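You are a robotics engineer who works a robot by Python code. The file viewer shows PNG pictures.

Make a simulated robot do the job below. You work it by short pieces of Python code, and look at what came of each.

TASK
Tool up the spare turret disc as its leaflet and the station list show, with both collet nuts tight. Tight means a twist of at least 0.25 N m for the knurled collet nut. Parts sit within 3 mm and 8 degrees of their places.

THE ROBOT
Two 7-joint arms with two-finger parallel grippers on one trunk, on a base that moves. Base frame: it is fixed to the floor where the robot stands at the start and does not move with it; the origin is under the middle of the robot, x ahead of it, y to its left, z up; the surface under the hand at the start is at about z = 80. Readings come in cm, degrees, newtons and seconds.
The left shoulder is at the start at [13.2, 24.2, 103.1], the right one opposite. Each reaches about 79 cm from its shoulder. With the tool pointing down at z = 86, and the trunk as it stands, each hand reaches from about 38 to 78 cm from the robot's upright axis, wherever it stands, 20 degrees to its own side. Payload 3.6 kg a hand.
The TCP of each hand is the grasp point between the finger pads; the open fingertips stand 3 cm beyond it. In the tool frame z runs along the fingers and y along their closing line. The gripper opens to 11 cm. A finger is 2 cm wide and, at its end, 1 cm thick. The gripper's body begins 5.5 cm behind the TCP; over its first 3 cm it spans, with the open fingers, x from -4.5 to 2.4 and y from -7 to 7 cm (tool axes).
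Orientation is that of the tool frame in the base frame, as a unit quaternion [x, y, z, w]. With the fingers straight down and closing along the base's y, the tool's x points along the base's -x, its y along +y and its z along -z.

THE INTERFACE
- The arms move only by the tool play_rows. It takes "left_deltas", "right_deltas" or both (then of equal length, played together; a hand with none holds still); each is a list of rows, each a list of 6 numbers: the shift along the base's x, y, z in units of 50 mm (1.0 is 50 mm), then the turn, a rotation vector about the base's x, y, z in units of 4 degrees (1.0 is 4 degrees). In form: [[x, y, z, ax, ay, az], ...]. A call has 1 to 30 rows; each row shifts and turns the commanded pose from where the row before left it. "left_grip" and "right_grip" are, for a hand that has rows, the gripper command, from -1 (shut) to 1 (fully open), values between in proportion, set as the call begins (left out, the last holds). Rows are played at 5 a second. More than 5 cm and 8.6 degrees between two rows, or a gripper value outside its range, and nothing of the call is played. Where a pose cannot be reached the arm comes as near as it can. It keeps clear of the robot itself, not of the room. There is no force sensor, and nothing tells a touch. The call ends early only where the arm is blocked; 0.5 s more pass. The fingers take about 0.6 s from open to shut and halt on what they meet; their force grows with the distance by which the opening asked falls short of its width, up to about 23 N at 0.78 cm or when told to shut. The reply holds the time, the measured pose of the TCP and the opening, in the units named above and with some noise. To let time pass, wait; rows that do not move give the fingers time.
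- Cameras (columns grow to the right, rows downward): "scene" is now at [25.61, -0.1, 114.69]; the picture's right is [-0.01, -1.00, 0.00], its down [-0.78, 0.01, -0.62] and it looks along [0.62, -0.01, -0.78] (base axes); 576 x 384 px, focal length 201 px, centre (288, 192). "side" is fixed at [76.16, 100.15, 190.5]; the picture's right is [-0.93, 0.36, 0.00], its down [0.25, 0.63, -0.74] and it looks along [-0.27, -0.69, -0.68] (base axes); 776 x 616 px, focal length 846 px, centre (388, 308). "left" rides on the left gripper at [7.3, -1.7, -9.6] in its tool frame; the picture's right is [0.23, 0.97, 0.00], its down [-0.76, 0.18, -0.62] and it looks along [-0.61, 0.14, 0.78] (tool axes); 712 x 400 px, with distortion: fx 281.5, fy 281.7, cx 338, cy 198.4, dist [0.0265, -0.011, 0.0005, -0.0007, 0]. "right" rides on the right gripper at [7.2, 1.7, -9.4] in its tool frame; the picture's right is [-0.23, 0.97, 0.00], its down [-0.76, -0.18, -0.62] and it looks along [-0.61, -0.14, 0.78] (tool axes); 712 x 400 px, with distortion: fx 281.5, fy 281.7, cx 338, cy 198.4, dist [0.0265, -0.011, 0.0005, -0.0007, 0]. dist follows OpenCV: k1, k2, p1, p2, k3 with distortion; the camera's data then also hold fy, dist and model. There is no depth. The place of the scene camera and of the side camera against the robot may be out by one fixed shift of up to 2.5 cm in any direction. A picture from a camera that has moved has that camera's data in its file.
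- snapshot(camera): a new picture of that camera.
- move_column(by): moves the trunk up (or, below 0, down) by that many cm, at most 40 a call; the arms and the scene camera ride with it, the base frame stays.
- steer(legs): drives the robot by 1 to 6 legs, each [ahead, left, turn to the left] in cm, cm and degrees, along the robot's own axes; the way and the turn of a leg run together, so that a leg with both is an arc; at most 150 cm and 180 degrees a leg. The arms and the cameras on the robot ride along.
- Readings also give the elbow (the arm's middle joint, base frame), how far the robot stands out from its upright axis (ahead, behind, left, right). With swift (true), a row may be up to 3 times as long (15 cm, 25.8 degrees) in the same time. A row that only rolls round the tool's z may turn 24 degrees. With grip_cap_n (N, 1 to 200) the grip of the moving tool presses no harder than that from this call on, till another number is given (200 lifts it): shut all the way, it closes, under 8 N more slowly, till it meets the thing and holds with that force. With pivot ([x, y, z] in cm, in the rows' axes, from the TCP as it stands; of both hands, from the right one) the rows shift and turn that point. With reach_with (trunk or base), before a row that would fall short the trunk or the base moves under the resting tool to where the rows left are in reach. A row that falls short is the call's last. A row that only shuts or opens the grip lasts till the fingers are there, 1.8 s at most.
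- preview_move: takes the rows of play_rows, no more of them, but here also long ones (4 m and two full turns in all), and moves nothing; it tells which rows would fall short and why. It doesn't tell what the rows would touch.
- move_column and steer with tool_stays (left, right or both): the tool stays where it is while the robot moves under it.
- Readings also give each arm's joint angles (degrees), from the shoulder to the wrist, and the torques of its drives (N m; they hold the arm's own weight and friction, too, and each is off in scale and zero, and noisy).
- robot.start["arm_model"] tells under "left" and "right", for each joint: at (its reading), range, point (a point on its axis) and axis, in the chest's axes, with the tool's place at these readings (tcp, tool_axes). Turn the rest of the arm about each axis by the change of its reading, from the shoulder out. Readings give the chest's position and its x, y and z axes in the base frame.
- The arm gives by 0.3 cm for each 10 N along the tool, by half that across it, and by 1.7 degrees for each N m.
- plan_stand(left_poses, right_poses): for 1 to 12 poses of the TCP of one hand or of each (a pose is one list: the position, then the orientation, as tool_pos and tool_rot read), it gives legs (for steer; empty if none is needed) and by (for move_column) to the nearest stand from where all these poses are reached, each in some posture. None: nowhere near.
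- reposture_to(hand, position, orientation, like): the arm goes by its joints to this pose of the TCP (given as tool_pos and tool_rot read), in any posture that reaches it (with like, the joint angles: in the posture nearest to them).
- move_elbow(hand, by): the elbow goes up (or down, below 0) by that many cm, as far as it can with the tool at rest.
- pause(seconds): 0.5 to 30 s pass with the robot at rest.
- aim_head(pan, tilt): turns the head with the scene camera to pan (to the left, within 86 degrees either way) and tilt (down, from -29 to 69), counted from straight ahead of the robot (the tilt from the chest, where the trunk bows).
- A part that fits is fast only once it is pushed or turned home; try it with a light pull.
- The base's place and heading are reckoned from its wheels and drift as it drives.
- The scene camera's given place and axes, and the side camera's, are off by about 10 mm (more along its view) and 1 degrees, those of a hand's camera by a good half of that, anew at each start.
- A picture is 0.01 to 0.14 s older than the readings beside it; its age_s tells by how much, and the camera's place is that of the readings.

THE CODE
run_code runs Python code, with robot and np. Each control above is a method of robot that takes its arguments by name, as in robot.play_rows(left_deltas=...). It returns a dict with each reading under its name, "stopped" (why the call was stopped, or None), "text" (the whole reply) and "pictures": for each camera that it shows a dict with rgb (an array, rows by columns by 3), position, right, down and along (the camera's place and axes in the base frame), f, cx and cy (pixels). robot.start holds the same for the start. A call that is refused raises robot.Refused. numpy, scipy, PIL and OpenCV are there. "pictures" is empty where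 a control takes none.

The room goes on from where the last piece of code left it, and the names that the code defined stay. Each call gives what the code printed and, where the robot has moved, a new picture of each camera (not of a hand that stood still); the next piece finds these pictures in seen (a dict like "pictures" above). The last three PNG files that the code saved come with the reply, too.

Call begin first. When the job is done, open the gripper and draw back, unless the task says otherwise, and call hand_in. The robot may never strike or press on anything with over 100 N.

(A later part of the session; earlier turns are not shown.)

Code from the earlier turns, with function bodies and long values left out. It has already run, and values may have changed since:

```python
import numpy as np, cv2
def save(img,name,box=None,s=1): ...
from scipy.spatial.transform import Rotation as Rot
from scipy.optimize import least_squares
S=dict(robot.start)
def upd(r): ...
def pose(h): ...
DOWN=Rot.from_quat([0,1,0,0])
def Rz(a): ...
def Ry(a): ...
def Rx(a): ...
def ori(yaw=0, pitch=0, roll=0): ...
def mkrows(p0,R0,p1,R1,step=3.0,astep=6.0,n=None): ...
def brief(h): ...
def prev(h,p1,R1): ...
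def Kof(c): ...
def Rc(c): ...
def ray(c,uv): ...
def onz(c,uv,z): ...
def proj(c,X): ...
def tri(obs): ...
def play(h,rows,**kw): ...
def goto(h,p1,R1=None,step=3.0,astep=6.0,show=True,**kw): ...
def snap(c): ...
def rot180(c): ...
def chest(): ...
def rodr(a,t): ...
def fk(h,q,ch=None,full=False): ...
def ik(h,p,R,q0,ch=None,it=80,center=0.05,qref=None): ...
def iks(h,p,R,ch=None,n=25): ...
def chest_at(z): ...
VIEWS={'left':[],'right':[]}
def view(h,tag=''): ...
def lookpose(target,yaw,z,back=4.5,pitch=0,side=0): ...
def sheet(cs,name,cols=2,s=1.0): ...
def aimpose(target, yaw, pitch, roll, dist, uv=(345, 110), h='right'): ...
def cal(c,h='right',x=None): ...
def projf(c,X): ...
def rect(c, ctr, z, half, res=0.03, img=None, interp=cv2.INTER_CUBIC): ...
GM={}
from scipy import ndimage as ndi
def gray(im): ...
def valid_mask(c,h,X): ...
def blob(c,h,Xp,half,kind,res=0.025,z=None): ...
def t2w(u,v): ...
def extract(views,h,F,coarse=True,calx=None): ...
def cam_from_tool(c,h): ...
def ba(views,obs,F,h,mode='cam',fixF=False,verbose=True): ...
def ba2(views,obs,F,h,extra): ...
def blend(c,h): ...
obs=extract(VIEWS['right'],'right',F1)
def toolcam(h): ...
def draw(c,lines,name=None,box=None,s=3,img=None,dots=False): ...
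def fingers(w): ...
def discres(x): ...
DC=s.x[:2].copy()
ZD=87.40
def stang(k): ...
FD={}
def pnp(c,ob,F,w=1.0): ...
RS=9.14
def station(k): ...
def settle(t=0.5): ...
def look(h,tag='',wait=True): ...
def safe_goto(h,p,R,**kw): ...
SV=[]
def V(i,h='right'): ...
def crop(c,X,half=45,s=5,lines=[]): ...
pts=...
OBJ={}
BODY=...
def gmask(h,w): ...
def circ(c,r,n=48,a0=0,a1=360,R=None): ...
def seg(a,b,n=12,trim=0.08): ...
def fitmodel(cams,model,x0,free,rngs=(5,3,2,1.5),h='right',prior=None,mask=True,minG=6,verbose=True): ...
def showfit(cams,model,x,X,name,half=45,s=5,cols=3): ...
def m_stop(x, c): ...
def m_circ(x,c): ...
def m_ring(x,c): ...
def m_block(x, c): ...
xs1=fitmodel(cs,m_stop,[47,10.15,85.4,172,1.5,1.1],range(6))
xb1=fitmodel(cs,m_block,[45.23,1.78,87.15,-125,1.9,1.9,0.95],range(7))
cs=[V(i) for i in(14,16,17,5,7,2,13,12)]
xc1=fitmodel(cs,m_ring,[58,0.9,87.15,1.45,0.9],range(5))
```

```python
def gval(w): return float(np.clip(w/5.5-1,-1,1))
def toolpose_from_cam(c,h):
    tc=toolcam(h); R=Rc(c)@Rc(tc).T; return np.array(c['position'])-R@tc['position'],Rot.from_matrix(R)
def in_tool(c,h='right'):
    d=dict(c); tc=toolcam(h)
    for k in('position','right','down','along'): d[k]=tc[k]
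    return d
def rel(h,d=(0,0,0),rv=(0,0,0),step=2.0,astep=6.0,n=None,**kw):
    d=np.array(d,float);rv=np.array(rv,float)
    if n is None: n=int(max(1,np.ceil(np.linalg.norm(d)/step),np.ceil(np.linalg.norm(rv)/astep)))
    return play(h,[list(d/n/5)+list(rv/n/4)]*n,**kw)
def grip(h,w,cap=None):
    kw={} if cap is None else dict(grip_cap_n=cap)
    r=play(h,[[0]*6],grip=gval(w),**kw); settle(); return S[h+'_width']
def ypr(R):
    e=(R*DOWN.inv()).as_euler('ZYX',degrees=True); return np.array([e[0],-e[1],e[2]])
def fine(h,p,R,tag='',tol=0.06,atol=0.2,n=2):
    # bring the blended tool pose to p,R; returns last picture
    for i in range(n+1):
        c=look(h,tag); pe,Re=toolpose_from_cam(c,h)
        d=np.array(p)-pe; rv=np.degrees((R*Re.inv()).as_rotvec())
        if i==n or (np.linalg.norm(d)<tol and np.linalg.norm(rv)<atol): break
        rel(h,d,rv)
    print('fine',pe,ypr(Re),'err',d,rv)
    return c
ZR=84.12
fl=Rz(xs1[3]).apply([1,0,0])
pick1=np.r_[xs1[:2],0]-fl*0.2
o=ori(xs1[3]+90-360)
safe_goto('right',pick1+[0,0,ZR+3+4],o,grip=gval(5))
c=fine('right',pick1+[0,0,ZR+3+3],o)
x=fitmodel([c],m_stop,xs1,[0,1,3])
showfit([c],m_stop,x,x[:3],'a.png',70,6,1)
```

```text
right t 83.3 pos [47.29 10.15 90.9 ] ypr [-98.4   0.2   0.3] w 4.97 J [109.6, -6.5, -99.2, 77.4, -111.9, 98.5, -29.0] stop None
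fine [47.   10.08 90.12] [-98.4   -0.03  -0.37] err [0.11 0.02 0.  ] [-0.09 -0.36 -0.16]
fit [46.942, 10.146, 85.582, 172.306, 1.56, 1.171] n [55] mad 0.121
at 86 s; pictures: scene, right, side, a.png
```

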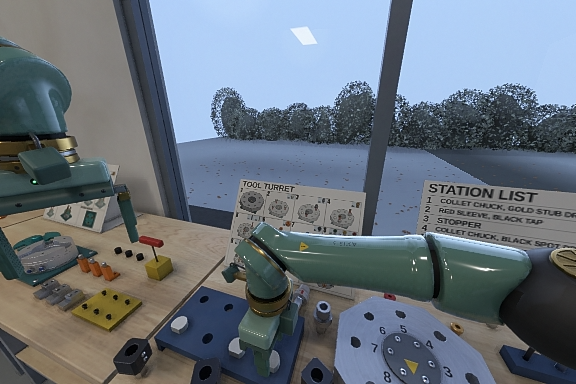

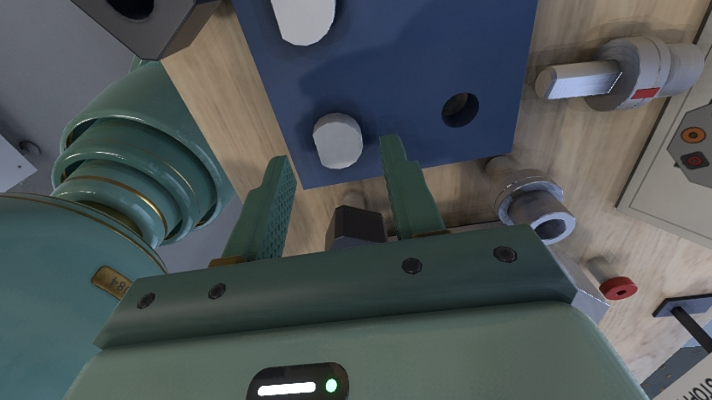

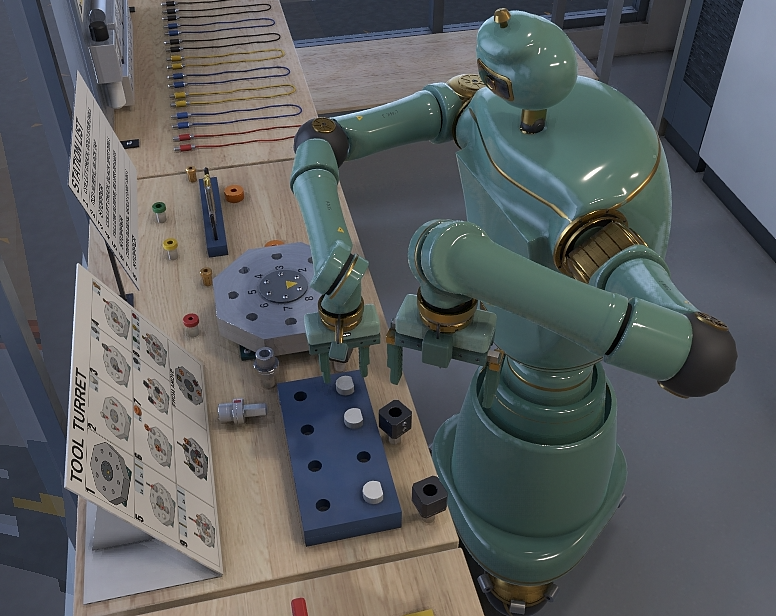

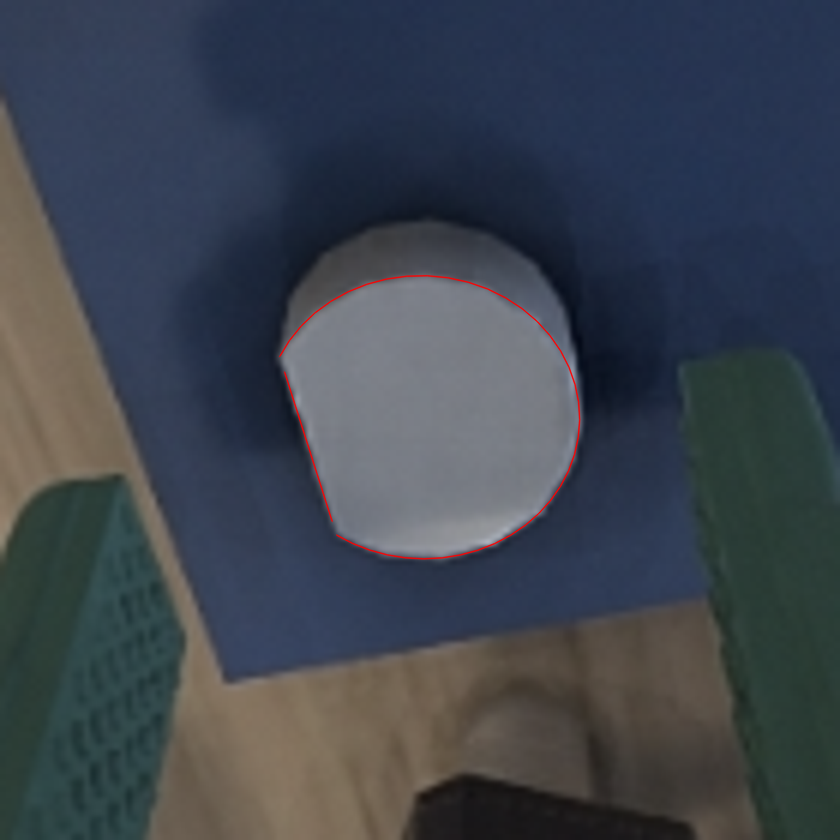

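```python
Rfix=toolpose_from_cam(c,'right')[1]
def probe(tag):
    c=look('right'); pe,Re=toolpose_from_cam(c,'right')
    x=fitmodel([c],m_stop,xs1,[0,1,2,3],verbose=False)
    u=projf(c,x[:3])
    print(tag,'read',S['right_tool_pos'],ypr(pose('right')[1]),'cam',np.array(c['raw'][0]),'obj',x[:3],'px',u,S['right_joint angles'])
probe('start')
for d in ([0,0,0],[0.05,0,0],[0.05,0,0],[0.05,0,0],[0.05,0,0],[-0.05,0,0],[-0.05,0,0],[-0.1,0,0],[0,0.05,0],[0,0.05,0],[0,0.1,0],[0,-0.1,0],[0,-0.1,0]):
    rel('right',d); probe(str(d))
```

```text
start read [47.05, 10.1, 90.07] [-98.35  -0.05  -0.41] cam [49.66 16.93 99.61] obj [46.93 10.13 85.55] px [335.87 146.44] [108.5, -6.2, -99.3, 77.7, -111.9, 97.7, -28.5]
[0, 0, 0] read [47.06, 10.1, 90.07] [-98.35  -0.05  -0.41] cam [49.67 16.93 99.61] obj [46.94 10.12 85.53] px [335.86 146.39] [108.5, -6.2, -99.3, 77.7, -111.9, 97.7, -28.5]
[0.05, 0, 0] read [47.2, 10.08, 90.2] [-98.35  -0.05  -0.41] cam [49.67 17.12 99.42] obj [46.93 10.22 85.56] px [334.3  146.88] [108.4, -6.2, -99.3, 77.5, -111.9, 97.7, -28.7]
[0.05, 0, 0] read [47.25, 10.11, 90.25] [-98.35  -0.05  -0.41] cam [49.72 17.15 99.47] obj [46.93 10.22 85.56] px [333.69 147.19] [108.5, -6.3, -99.3, 77.3, -111.9, 97.8, -28.8]
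[0.05, 0, 0] read [47.29, 10.0, 90.17] [-98.35  -0.05  -0.41] cam [49.88 16.91 99.45] obj [46.9  10.11 85.53] px [331.58 147.12] [108.5, -6.2, -99.4, 77.1, -111.8, 97.7, -29.1]
[0.05, 0, 0] read [47.3, 10.17, 90.01] [-98.35  -0.05  -0.41] cam [49.99 16.87 99.4 ] obj [46.91 10.16 85.46] px [330.97 148.16] [108.4, -6.3, -99.4, 76.9, -111.8, 97.7, -29.1]
[-0.05, 0, 0] read [47.31, 10.16, 90.01] [-98.35  -0.05  -0.41] cam [49.99 16.86 99.41] obj [46.91 10.15 85.44] px [330.92 148.11] [108.4, -6.3, -99.4, 76.9, -111.8, 97.7, -29.1]
[-0.05, 0, 0] read [47.19, 9.99, 90.0] [-98.35  -0.05  -0.41] cam [49.88 16.83 99.44] obj [46.93 10.05 85.42] px [332.95 146.73] [108.5, -6.2, -99.4, 77.3, -111.9, 97.7, -28.8]
[-0.1, 0, 0] read [47.04, 9.98, 90.08] [-98.35  -0.05  -0.41] cam [49.7  16.96 99.44] obj [46.9  10.14 85.51] px [334.99 146.22] [108.4, -6.1, -99.4, 77.7, -111.9, 97.6, -28.5]
[0, 0.05, 0] read [47.25, 10.14, 90.09] [-98.35  -0.05  -0.41] cam [49.79 17.05 99.51] obj [46.97 10.22 85.58] px [333.62 147.41] [108.4, -6.3, -99.4, 77.3, -111.9, 97.6, -28.8]
[0, 0.05, 0] read [47.25, 10.14, 90.09] [-98.35  -0.05  -0.41] cam [49.79 17.05 99.51] obj [46.97 10.22 85.56] px [333.65 147.36] [108.4, -6.3, -99.4, 77.4, -111.9, 97.6, -28.7]
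[0, 0.1, 0] read [47.2, 10.2, 90.12] [-98.35  -0.05  -0.41] cam [49.86 17.08 99.63] obj [46.91 10.15 85.56] px [333.94 148.9 ] [108.5, -6.5, -99.4, 77.0, -111.8, 97.7, -28.9]
[0, -0.1, 0] read [47.2, 10.2, 90.12] [-98.35  -0.05  -0.41] cam [49.86 17.07 99.63] obj [46.91 10.15 85.58] px [333.82 148.88] [108.5, -6.5, -99.4, 77.0, -111.8, 97.7, -28.9]
[0, -0.1, 0] read [47.17, 10.18, 90.02] [-98.35  -0.05  -0.41] cam [49.84 16.97 99.51] obj [46.87 10.17 85.47] px [332.96 147.99] [108.5, -6.4, -99.4, 77.1, -111.8, 97.7, -28.9]
at 99 s; pictures: scene, side
```

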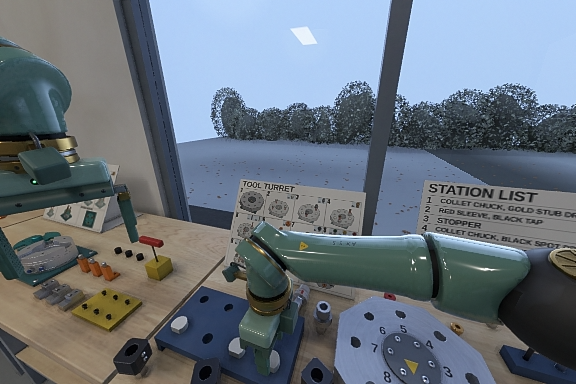

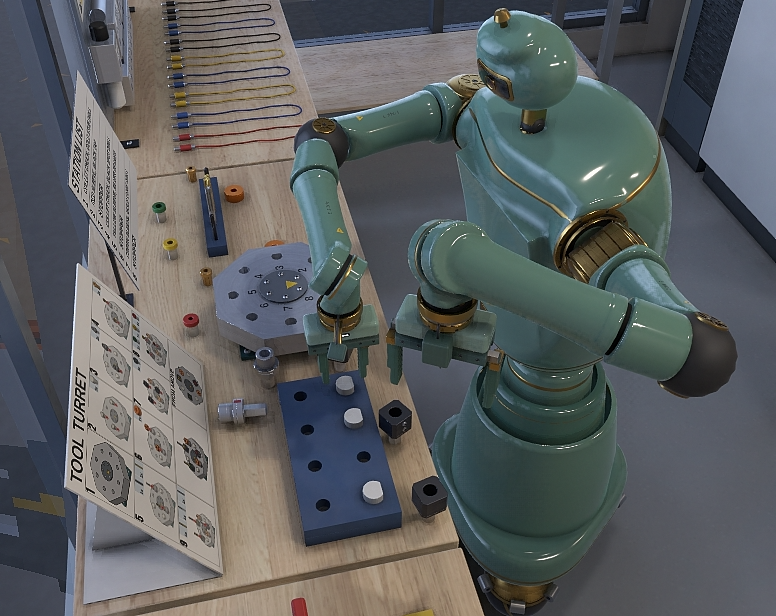

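```python
xs1=np.array([46.92,10.15,85.53,172.2,1.56,1.171])
fl=Rz(xs1[3]).apply([1,0,0]); pick1=np.r_[xs1[:2],0]-fl*0.2; o=ori(xs1[3]+90-360)
c=fine('right',pick1+[0,0,88.6],o,n=1)
c=fine('right',pick1+[0,0,87.4],o,n=1)
x=fitmodel([in_tool(c)],m_stop,[0,0.2,1.87,-90,1.56,1.171],[0,1,2,3])
print(S['right_joint torques'])
print('w',grip('right',0,cap=15))
c1=look('right'); x=fitmodel([in_tool(c1)],m_stop,x,[0,1,2,3]); print(S['right_joint torques'],S['right_tool_pos'])
showfit([in_tool(c),in_tool(c1)],m_stop,x,x[:3],'a.png',60,6,2)
```

```text
fine [47.09 10.05 88.65] [-97.98  -0.21   0.1 ] err [ 0.02  0.07 -0.05] [-0.2   0.13  0.18]
fine [47.15 10.12 87.53] [-97.97   0.26   0.36] err [-0.03  0.   -0.13] [0.31 0.32 0.17]
fit [0.023, -0.264, 2.003, -90.455, 1.56, 1.171] n [56] mad 0.182
[16.07, 1.52, 9.57, -0.52, -0.06, -0.04, 0.01]
w 2.71
fit [5.9, 1.243, -7.36, -165.88, 1.56, 1.171] n [5] mad 0.012
[15.9, 0.35, 8.96, -0.39, 0.02, 0.0, 0.06] [47.16, 10.24, 87.56]
at 104 s; pictures: scene, right, side, a.png
```

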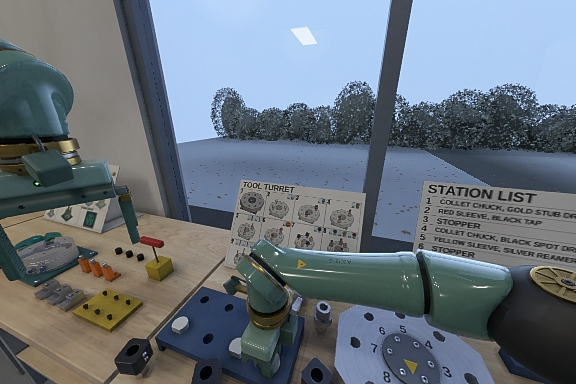

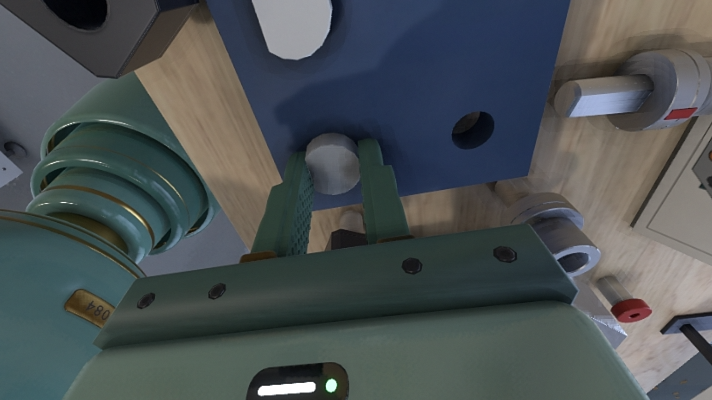

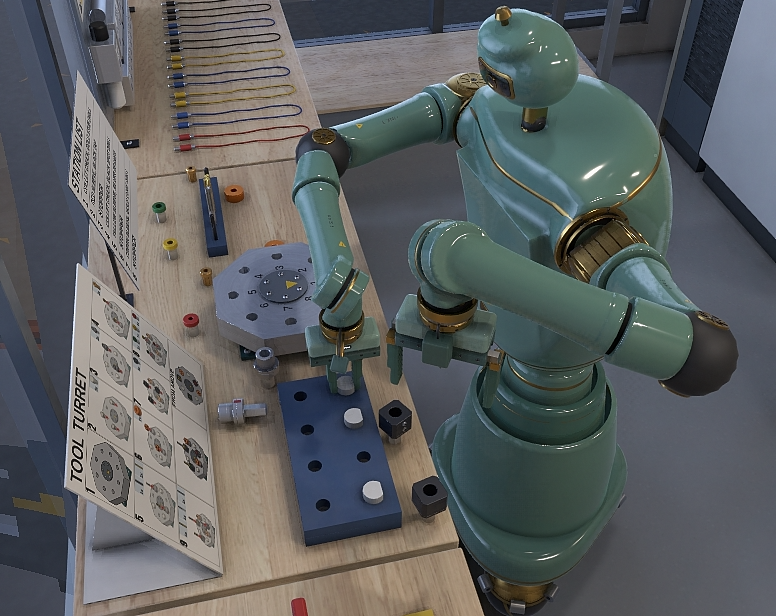

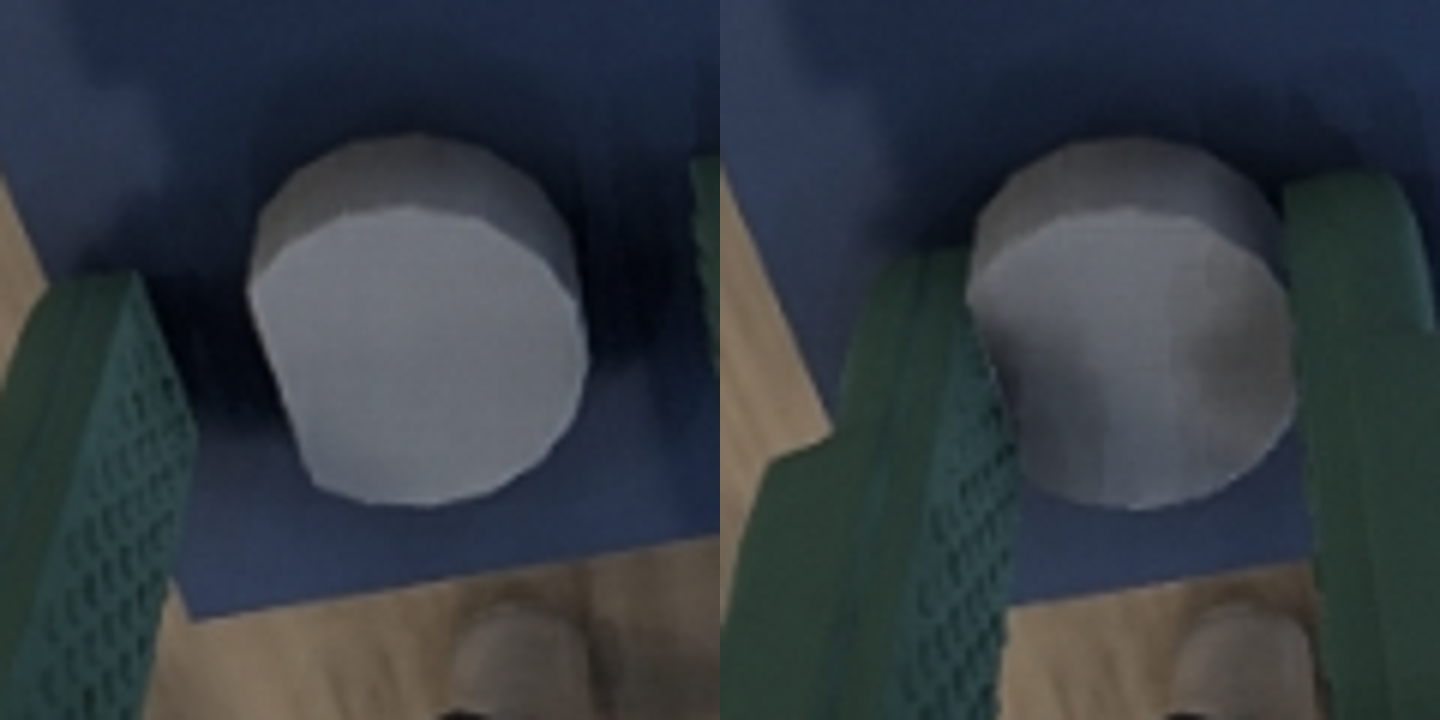

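```python
def fit(cams,model,x0,sig,**kw):
    x0=np.array(x0,float); sig=np.array(list(sig)+[0]*(len(x0)-len(sig)),float); fr=np.where(sig>0)[0]
    return fitmodel(cams,model,x0,fr,prior=lambda x:np.repeat((x[fr]-x0[fr])/sig[fr]*0.12,3),**kw)
rel('right',[0,0,1.5],step=0.5); c=look('right'); brief('right')
rel('right',[0,0,5.5],step=1); c2=look('right'); brief('right')
x=fit([in_tool(c2)],m_stop,[0.02,-0.22,2.0,-90,1.56,1.171],[0.2,0.2,0.1,1],rngs=(3,2,1.5))
sheet([crop(in_tool(c),[0,0,4],60,6),crop(in_tool(c2),[0,0,4],60,6,[(L,(255,0,0)) for L in m_stop(x,0)])],'a.png',2)
save(snap('side'),'b.png',(280,300,420,440),6)
```

```text
right t 105.4 pos [47.12 10.11 88.87] ypr [-98.    0.3   0.3] w 2.71 J [106.2, -6.6, -99.5, 77.2, -114.4, 97.7, -28.7] stop None
right t 107.5 pos [46.94 10.27 94.22] ypr [-98.    0.4   0.3] w 2.71 J [112.2, -6.5, -96.9, 76.9, -111.0, 102.2, -31.5] stop None
fit [-0.072, -0.269, 2.097, -90.0, 1.56, 1.171] n [28] mad 0.061
at 108 s; pictures: scene, right, side, a.png, b.png
```

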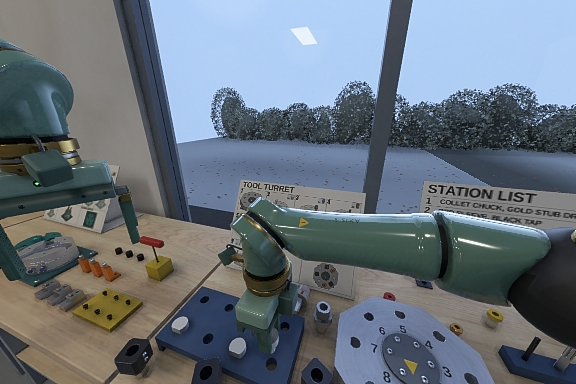

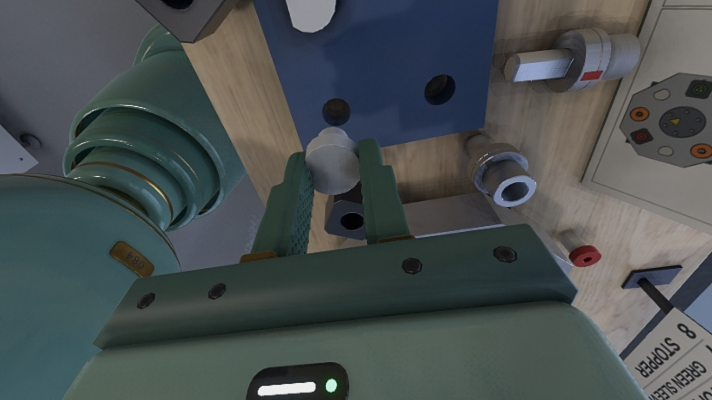

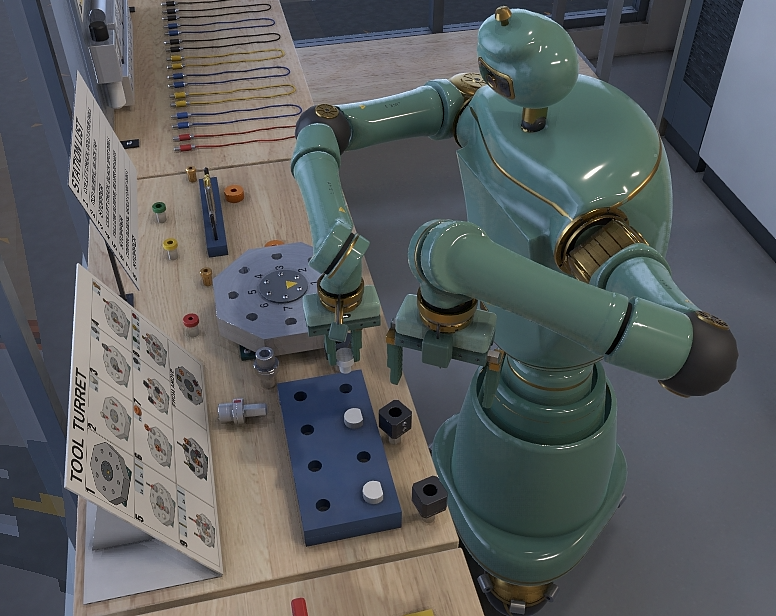

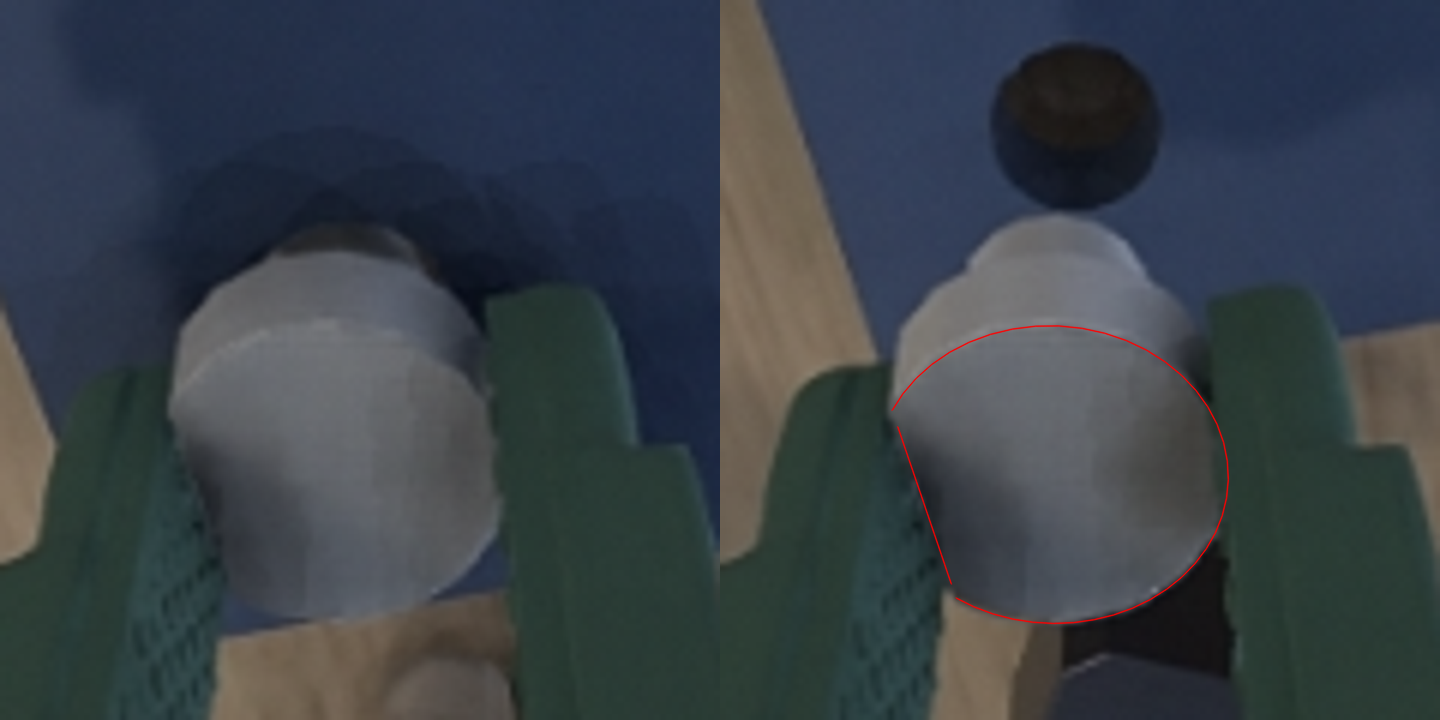

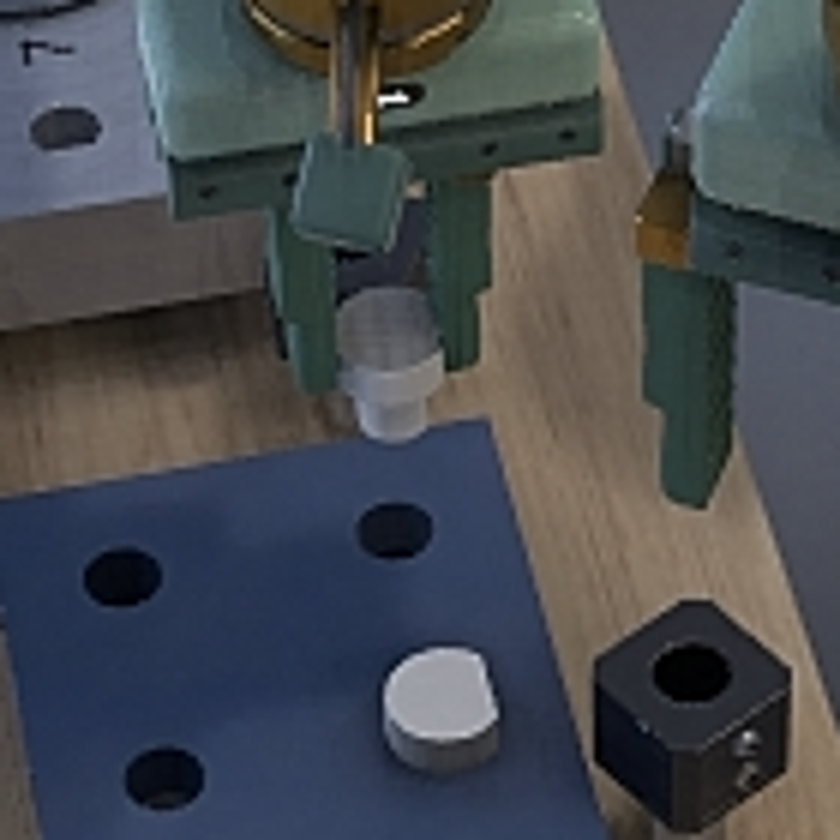

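```python
def m_stop_held(x,c): # x,y,ztop,head h,shank len,shank r
    return [circ([x[0],x[1],x[2]],1.56,40,-48,228),circ([x[0],x[1],x[2]+x[3]],1.56,16,-45,60),circ([x[0],x[1],x[2]+x[3]+x[4]],x[5],16,-45,60)]
tc2=in_tool(c2)
xh=fit([tc2],m_stop_held,[-0.05,-0.26,2.05,1.4,2.3,0.9],[0.2,0.2,0.1,0.5,1,0.03],rngs=(4,3,2,1.5))
showfit([tc2],m_stop_held,xh,[0,0,3],'a.png',50,8,1)
def locate(c,h='right',F=None,verbose=True):
    F=FD if F is None else F
    GM[h]=gmask(h,c['w']); ob=[]
    cc=c
    for it in range(2):
        ob=[]
        for k,Xp in F.items():
            kind={'t':'tri','h':'hole','d':'digit'}[k[0]]
            if k in USED: continue
            b=blob(cc,h,Xp,{'tri':1.6,'hole':1.4,'digit':1.1}[kind],kind)
            if b is None or np.linalg.norm(b[0]-Xp)>0.45: continue
            if abs(b[1]/AREA[k]-1)>(0.07 if kind=='hole' else 0.22): continue
            ob.append((0,k,projf(cc,b[0]),b[1]))
        if len(ob)<3: print('few features',len(ob)); return c
        cc,x,e=pnp(c,ob,F)
    if verbose: print('locate',[o[1] for o in ob],x[:3],np.degrees(x[3:]),round(e,2))
    return cc
USED=set()
AREA={k:float(np.median([o[3] for o in obs if o[1]==k])) for k in FD}
def target_tool(Xw,Xt,R): return np.array(Xw)-R.apply(Xt)
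rel('right',[0,0,3])
o3=ori(stang(3)+90-360); tip=np.array([xh[0],xh[1],xh[2]+xh[3]+xh[4]])
pp=target_tool(station(3)+[0,0,3.5],tip,o3); print(pp,ypr(o3))
safe_goto('right',pp,o3)
c=fine('right',pp-[0,0,2],o3,n=1)
cl=locate(c)
```

```text
fit [-0.043, -0.283, 2.053, 1.427, 2.064, 0.978] n [58] mad 0.125
[ 49.12 -23.    96.44] [-8.16 -0.    0.  ]
right t 111.8 pos [ 48.8  -23.32  96.55] ypr [-7.8 -0.2 -0.1] w 2.71 J [126.4, 48.8, -111.7, 110.2, -106.7, 98.3, -144.8] stop None
fine [ 49.06 -23.13  94.35] [-8.4   0.21 -0.23] err [0.06 0.12 0.1 ] [0.25 0.17 0.25]
locate ['d2', 'd5', 'h6', 'd6', 'h7', 'd7', 'tri'] [ 0.13 -0.13 -0.02] [-0.08 -0.02  0.07] 0.18
at 114 s; pictures: scene, right, side, a.png
```

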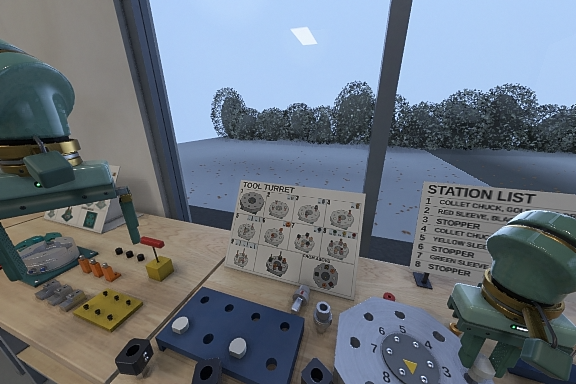

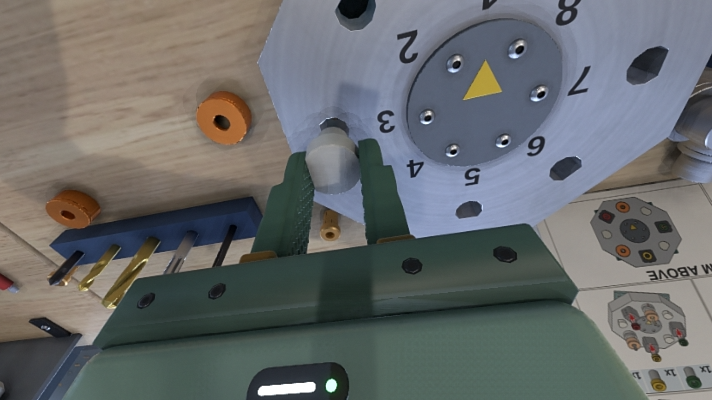

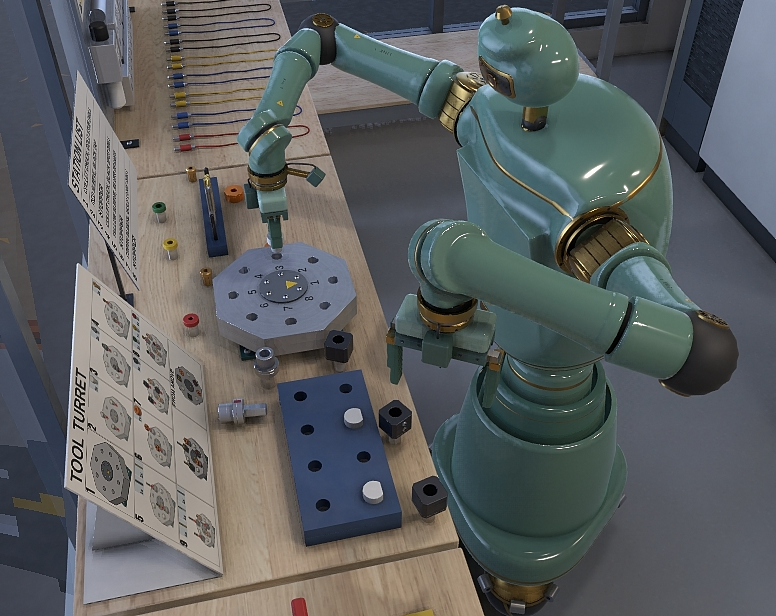

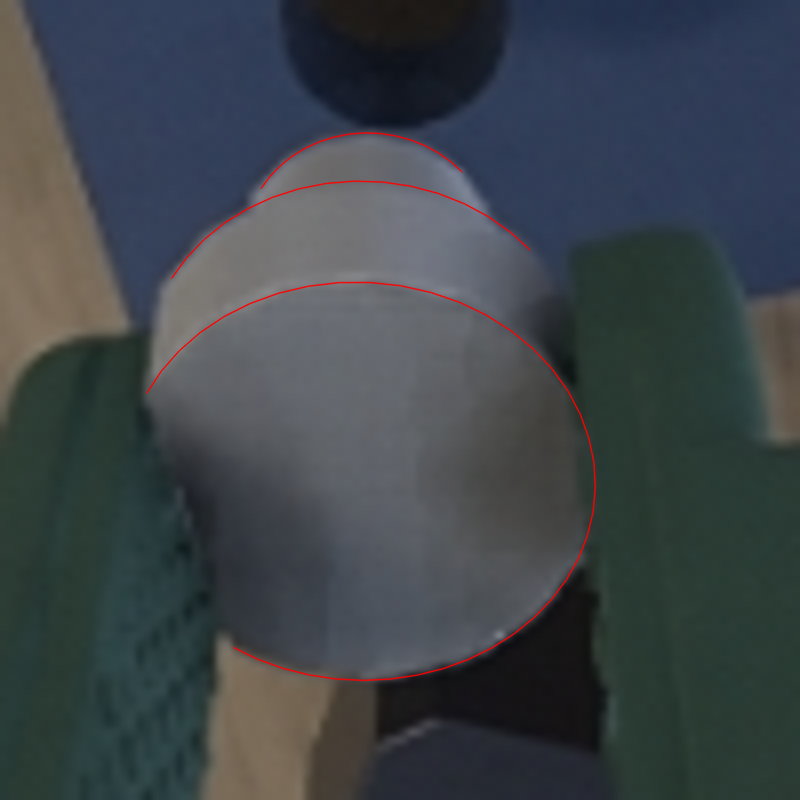

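```python
CV=[]
for c0 in VIEWS['right'][:14]:
    ob=[o for o in obs if o[0]==c0['id']]; CV.append(pnp(cal(c0),ob,FD)[0])
def holepoly(k,RS_,Rv,fl,z):
    a0=np.degrees(np.arccos(fl/Rv)); a=np.radians(np.linspace(a0,360-a0,9)+stang(k)); ak=np.radians(stang(k))
    return np.c_[DC[0]+RS_*np.cos(ak)+Rv*np.cos(a),DC[1]+RS_*np.sin(ak)+Rv*np.sin(a),np.full(9,z)]
def m_disc(x,c,ks=range(1,9)): # RS,Rv,flat,z,apothem,hub r,hub z
    L=[]
    for k in ks:
        Pg=holepoly(k,*x[:4])
        for i in range(8): L.append(seg(Pg[i],Pg[i+1],3,0.25))
        L.append(seg(Pg[8],Pg[0],7,0.12))
    for k in range(1,9):
        R=Rz(stang(k)); t=x[4]*np.tan(np.pi/8); L.append(seg(R.apply([x[4],-t,0])+[*DC,x[3]],R.apply([x[4],t,0])+[*DC,x[3]],12))
    return L
xd=fit(CV,m_disc,[9.14,1.06,0.77,87.4,11.9],[0.5,0.5,0.5,0.5,2],rngs=(5,3,2,1.5))
showfit([CV[1],CV[5],CV[7],CV[9]],m_disc,xd,station(3),90,4,2) if False else None
sheet([draw(c,[(L,(255,0,0)) for L in m_disc(xd,c)],None,(160,0,540,250),2) for c in (CV[1],CV[5],CV[7],CV[9])],'a.png',2)
```

```text
fit [9.141, 1.049, 0.778, 87.383, 12.389] n [279, 179, 269, 265, 295, 266, 263, 317, 279, 268, 283, 252, 257, 280] mad 0.126
at 114 s; pictures: a.png
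```

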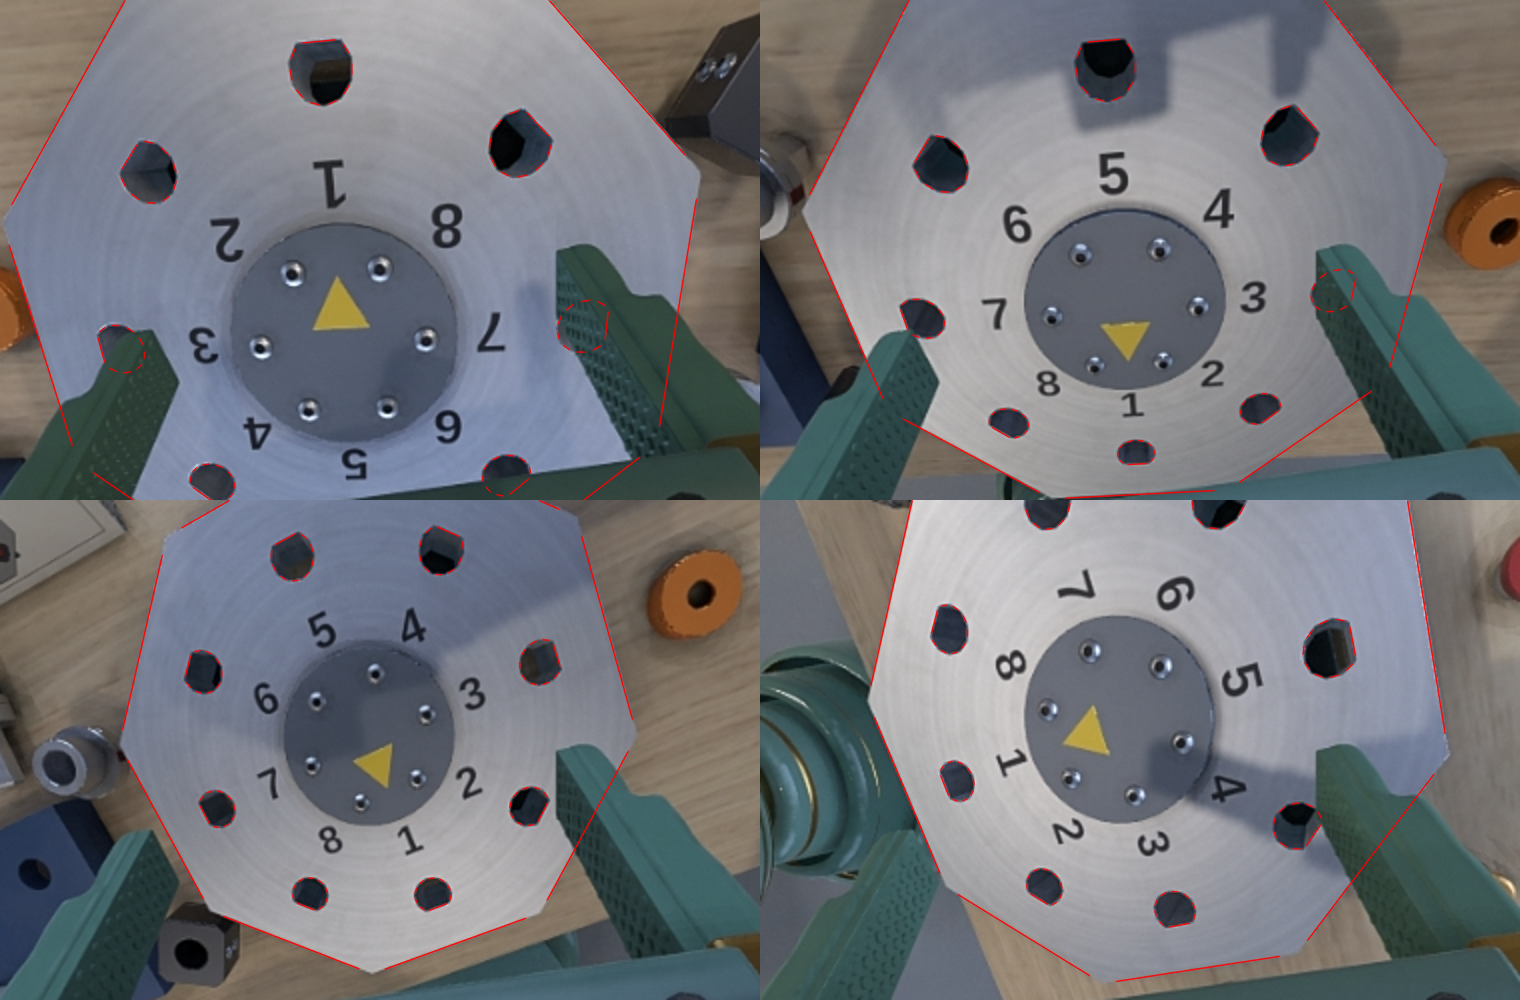

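```python
ZD=87.385; XD=xd.copy(); RS=xd[0]
DIG=[]
for k in range(1,9):
    acc=[]
    for c_ in CV:
        im,X=rect(c_,FD['d%d'%k],FD['d%d'%k][2],1.2,0.01)
        if valid_mask(c_,'right',X).all() and (gmask('right',11)[np.clip(projf(c_,X)[...,1].round().astype(int),0,399),np.clip(projf(c_,X)[...,0].round().astype(int),0,711)]==0).all():
            g=gray(im); acc.append(g/np.percentile(g,65))
    m=np.mean(acc,0); th=(np.percentile(m,3)+1)/2
    cs_,_=cv2.findContours((m<th).astype(np.uint8),cv2.RETR_LIST,cv2.CHAIN_APPROX_NONE)
    for q in cs_:
        q=q[:,0]
        if len(q)<80 or q.min()<2 or q.max()>238: continue
        Pq=X[q[:,1],q[:,0]]; Pq=ndi.gaussian_filter1d(Pq,5,axis=0,mode='wrap')[::18]; DIG.append(Pq)
print(len(DIG),sum(len(d) for d in DIG))
def held_mask(h,cyls):
    m=np.zeros((400,712),np.uint8); tc=toolcam(h)
    for (x,y,z0,z1,r) in cyls:
        Pp=np.vstack([circ([x,y,z0],r+0.08),circ([x,y,z1],r+0.08)])
        cv2.fillConvexPoly(m,cv2.convexHull(np.round(projf(tc,Pp)).astype(np.int32)),255)
    return m
_gmask=gmask; XM={'right':None,'left':None}; XMON=[False]
def gmask(h,w):
    m=_gmask(h,w)
    return m|XM[h] if (XMON[0] and XM[h] is not None) else m
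FILLED=set()
def locate(c,h='right',verbose=True,rngs=(4,2.5),sp=0.09,sr=0.0022):
    L1=m_disc(XD,None,[k for k in range(1,9) if k not in FILLED]); o=np.array(c['position'])
    def mk(L):
        def model(x,c_):
            R=Rot.from_rotvec(x[3:6]).as_matrix(); return [(l-o)@R.T+o+x[:3] for l in L]
        return model
    pr=lambda x:np.repeat(np.r_[x[:3]/sp,x[3:]/sr]*0.12,4)
    XMON[0]=True
    try:
        x=fitmodel([c],mk(L1),np.zeros(6),range(6),rngs=rngs,h=h,prior=pr,verbose=False)
        x=fitmodel([c],mk(L1+DIG),x,range(6),rngs=(1.5,1.2),h=h,prior=pr,verbose=verbose)
    finally: XMON[0]=False
    R=Rot.from_rotvec(x[3:6]).as_matrix(); d=dict(c); d['position']=o-R.T@x[:3]; d['right'],d['down'],d['along']=(R.T@Rc(c)).T
    return d
XM['right']=held_mask('right',[(xh[0],xh[1],2.05,3.5,1.56),(xh[0],xh[1],3.5,5.6,1.0)])
cl=locate(c); pe,Re=toolpose_from_cam(cl,'right'); print(pe,ypr(Re),'tip-hole',pe+Re.apply(tip)-station(3))
draw(cl,[(L,(255,0,0)) for L in m_disc(XD,None)+DIG],'a.png',(240,0,680,250),3.4);
```

```text
12 275
fit [0.13, -0.232, 0.077, 0.004, 0.005, 0.001] n [392] mad 0.162
[ 48.98 -22.94  94.32] [-8.46  0.53 -0.4 ] tip-hole [-0.1   0.01  1.39]
at 114 s; pictures: a.png
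```

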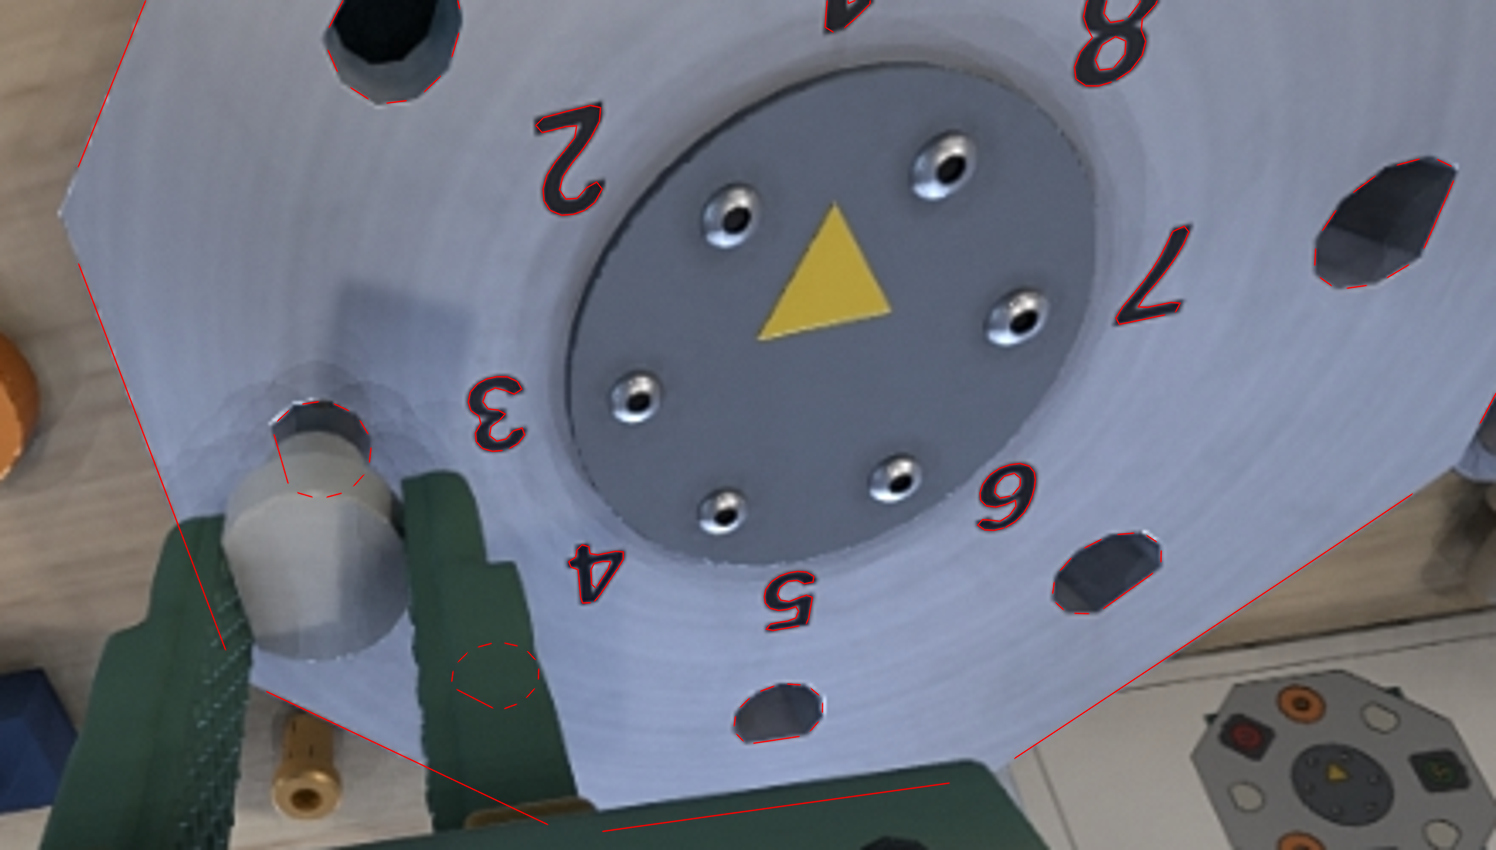

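```python
LOC={'right':None,'left':None}
def where(h,Xt,Xw,R=None,loc=None,verbose=True):
    c=look(h); cl=(loc or locate)(c,h,verbose=False); pe,Re=toolpose_from_cam(cl,h); LOC[h]=cl
    e=np.array(Xw)-(pe+Re.apply(Xt)); rv=np.zeros(3) if R is None else np.degrees((R*Re.inv()).as_rotvec())
    if verbose: print('  need',np.round(e,3).tolist(),'rot',rv,'tq',S[h+'_joint torques'])
    return e,rv
def servo(h,Xt,Xw,R,tol=0.03,ztol=0.12,atol=0.5,n=7,loc=None,gain=0.85):
    for i in range(n+1):
        e,rv=where(h,Xt,Xw,R,loc)
        rot=np.linalg.norm(rv)>atol
        if (np.linalg.norm(e[:2])<tol and abs(e[2])<ztol and not rot) or i==n: return e
        d=e*np.array([gain,gain,1.0 if abs(e[2])>ztol*0.7 else 0])
        if rot:
            Re=toolpose_from_cam(LOC[h],h)[1]; a=Re.apply(Xt)
            d=d-np.cross(np.radians(rv*0.9),a); rel(h,d,rv*0.9,step=0.6)
        else: rel(h,d,step=0.6)
e=servo('right',tip,station(3)+[0,0,0.35],o3)
c=LOC['right']
sheet([crop(c,station(3)+[0,0,1],45,8,[(L,(255,0,0)) for L in m_disc(XD,None,[3])]),crop(c,station(3)+[0,0,1],45,8)],'a.png')
```

```text
need [0.092, -0.014, -1.05] rot [0.47 0.46 0.3 ] tq [14.02, -2.73, 9.93, -1.17, 0.03, 0.02, 0.08]
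  need [0.0, -0.182, 0.01] rot [ 0.03 -0.18 -0.18] tq [14.19, -2.96, 9.68, -1.34, -0.04, -0.03, 0.03]
  need [-0.011, -0.02, 0.048] rot [ 0.01 -0.2  -0.17] tq [14.17, -3.08, 10.06, -1.03, -0.01, -0.03, 0.01]
at 116 s; pictures: scene, right, side, a.png
```

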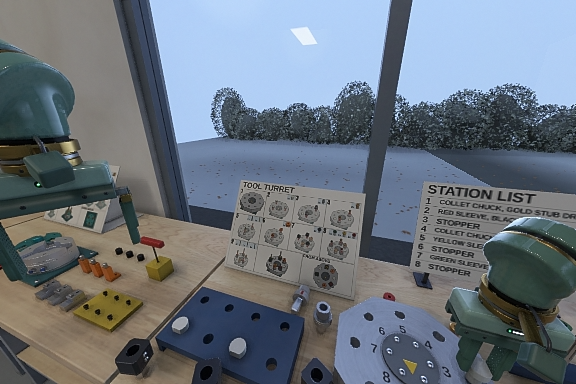

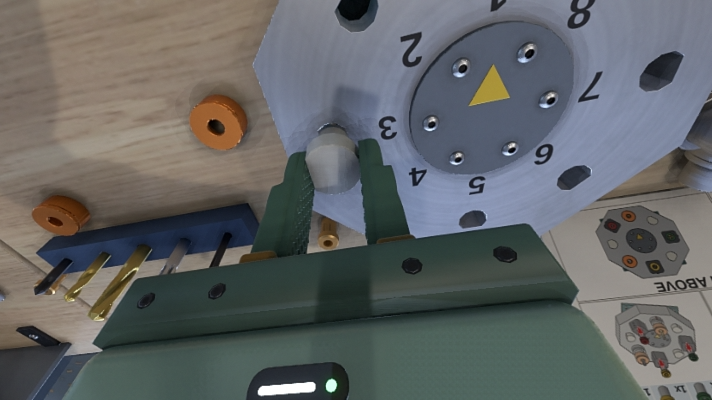

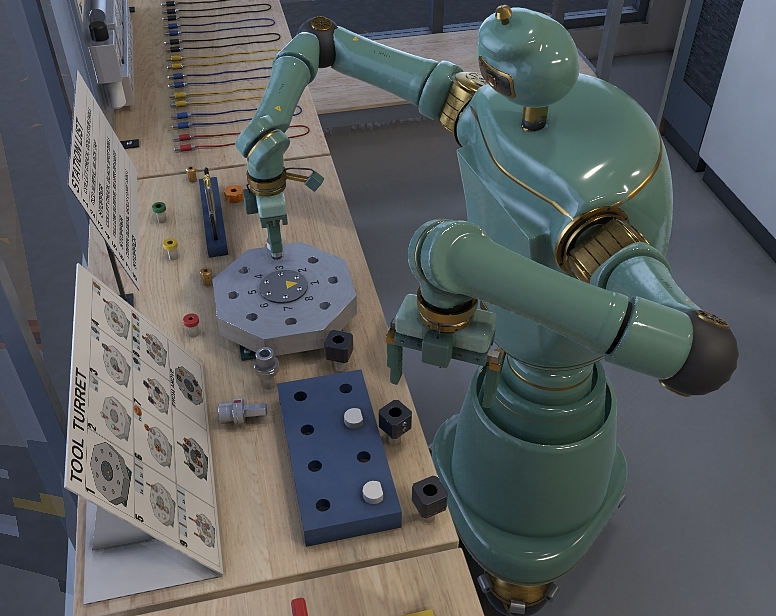

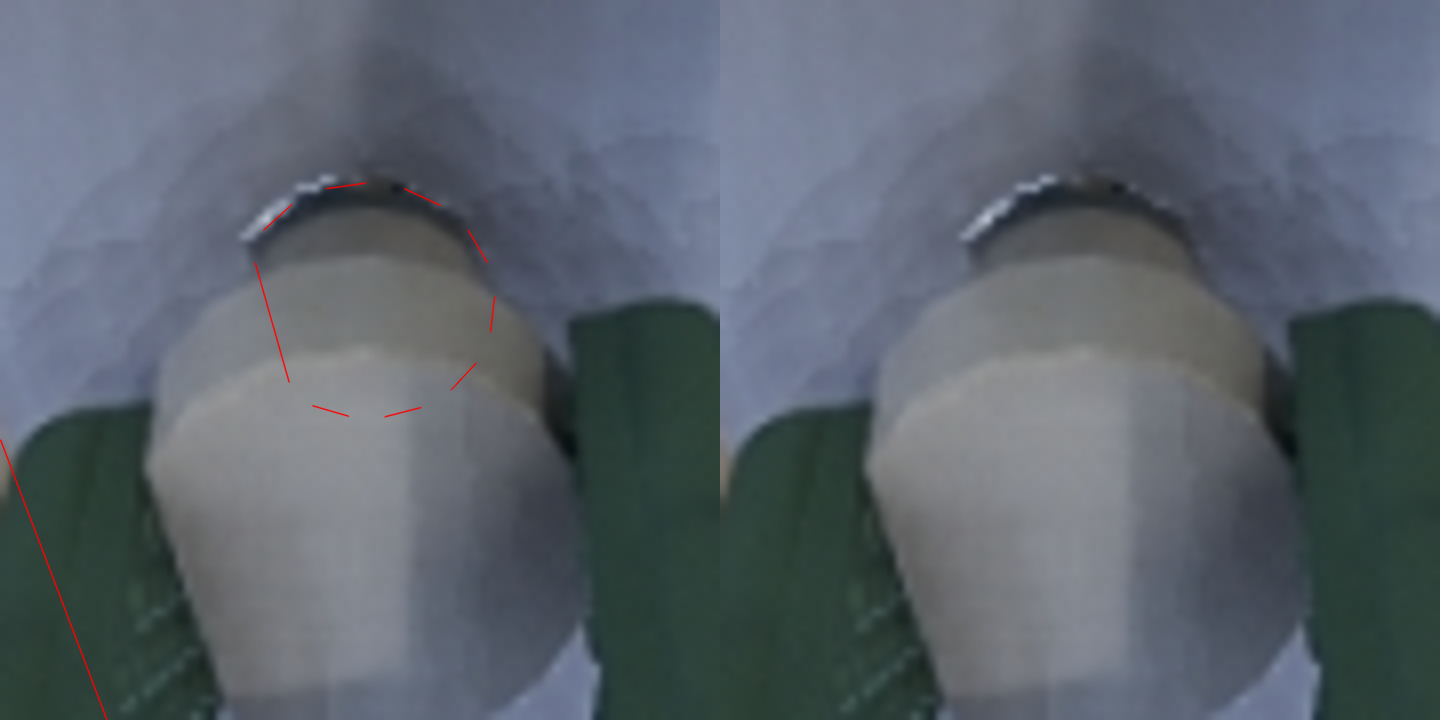

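```python
def inhand_stop(c,x0):
    return fit([in_tool(c)],m_stop_held,x0,[0.1,0.1,0.3],rngs=(3,1.5),verbose=False)
for dz in (0.05,-0.25,-0.55):
    e,_=where('right',tip,station(3)+[0,0,dz],o3,verbose=False)
    rel('right',[e[0]*0.6,e[1]*0.6,e[2]],step=0.15)
    e,_=where('right',tip,station(3)+[0,0,dz],o3); x=inhand_stop(LOC['right'],xh); print('inhand',x[:3]-xh[:3])
    if e[2]<-0.2 or x[2]-xh[2]<-0.15: break
c=LOC['right']
sheet([crop(c,station(3)+[0,0,1],45,8,[(L,(255,0,0)) for L in m_disc(XD,None,[3])]),crop(c,station(3)+[0,0,1],45,8)],'a.png')
```

```text
need [-0.032, -0.027, 0.029] rot [ 0.07 -0.16 -0.17] tq [14.61, -2.28, 9.96, -1.18, 0.01, 0.0, 0.04]
inhand [ 0.03 -0.01  0.03]
  need [-0.042, -0.01, -0.097] rot [ 0.12 -0.19 -0.15] tq [13.47, -2.0, 9.25, -0.69, 0.09, -0.11, 0.0]
inhand [-0.03 -0.02  0.11]
  need [-0.056, 0.016, 0.008] rot [ 0.07 -0.3  -0.16] tq [14.59, -2.3, 10.52, -1.18, -0.18, -0.24, -0.02]
inhand [-0.14 -0.02  0.27]
at 121 s; pictures: scene, right, side, a.png
```

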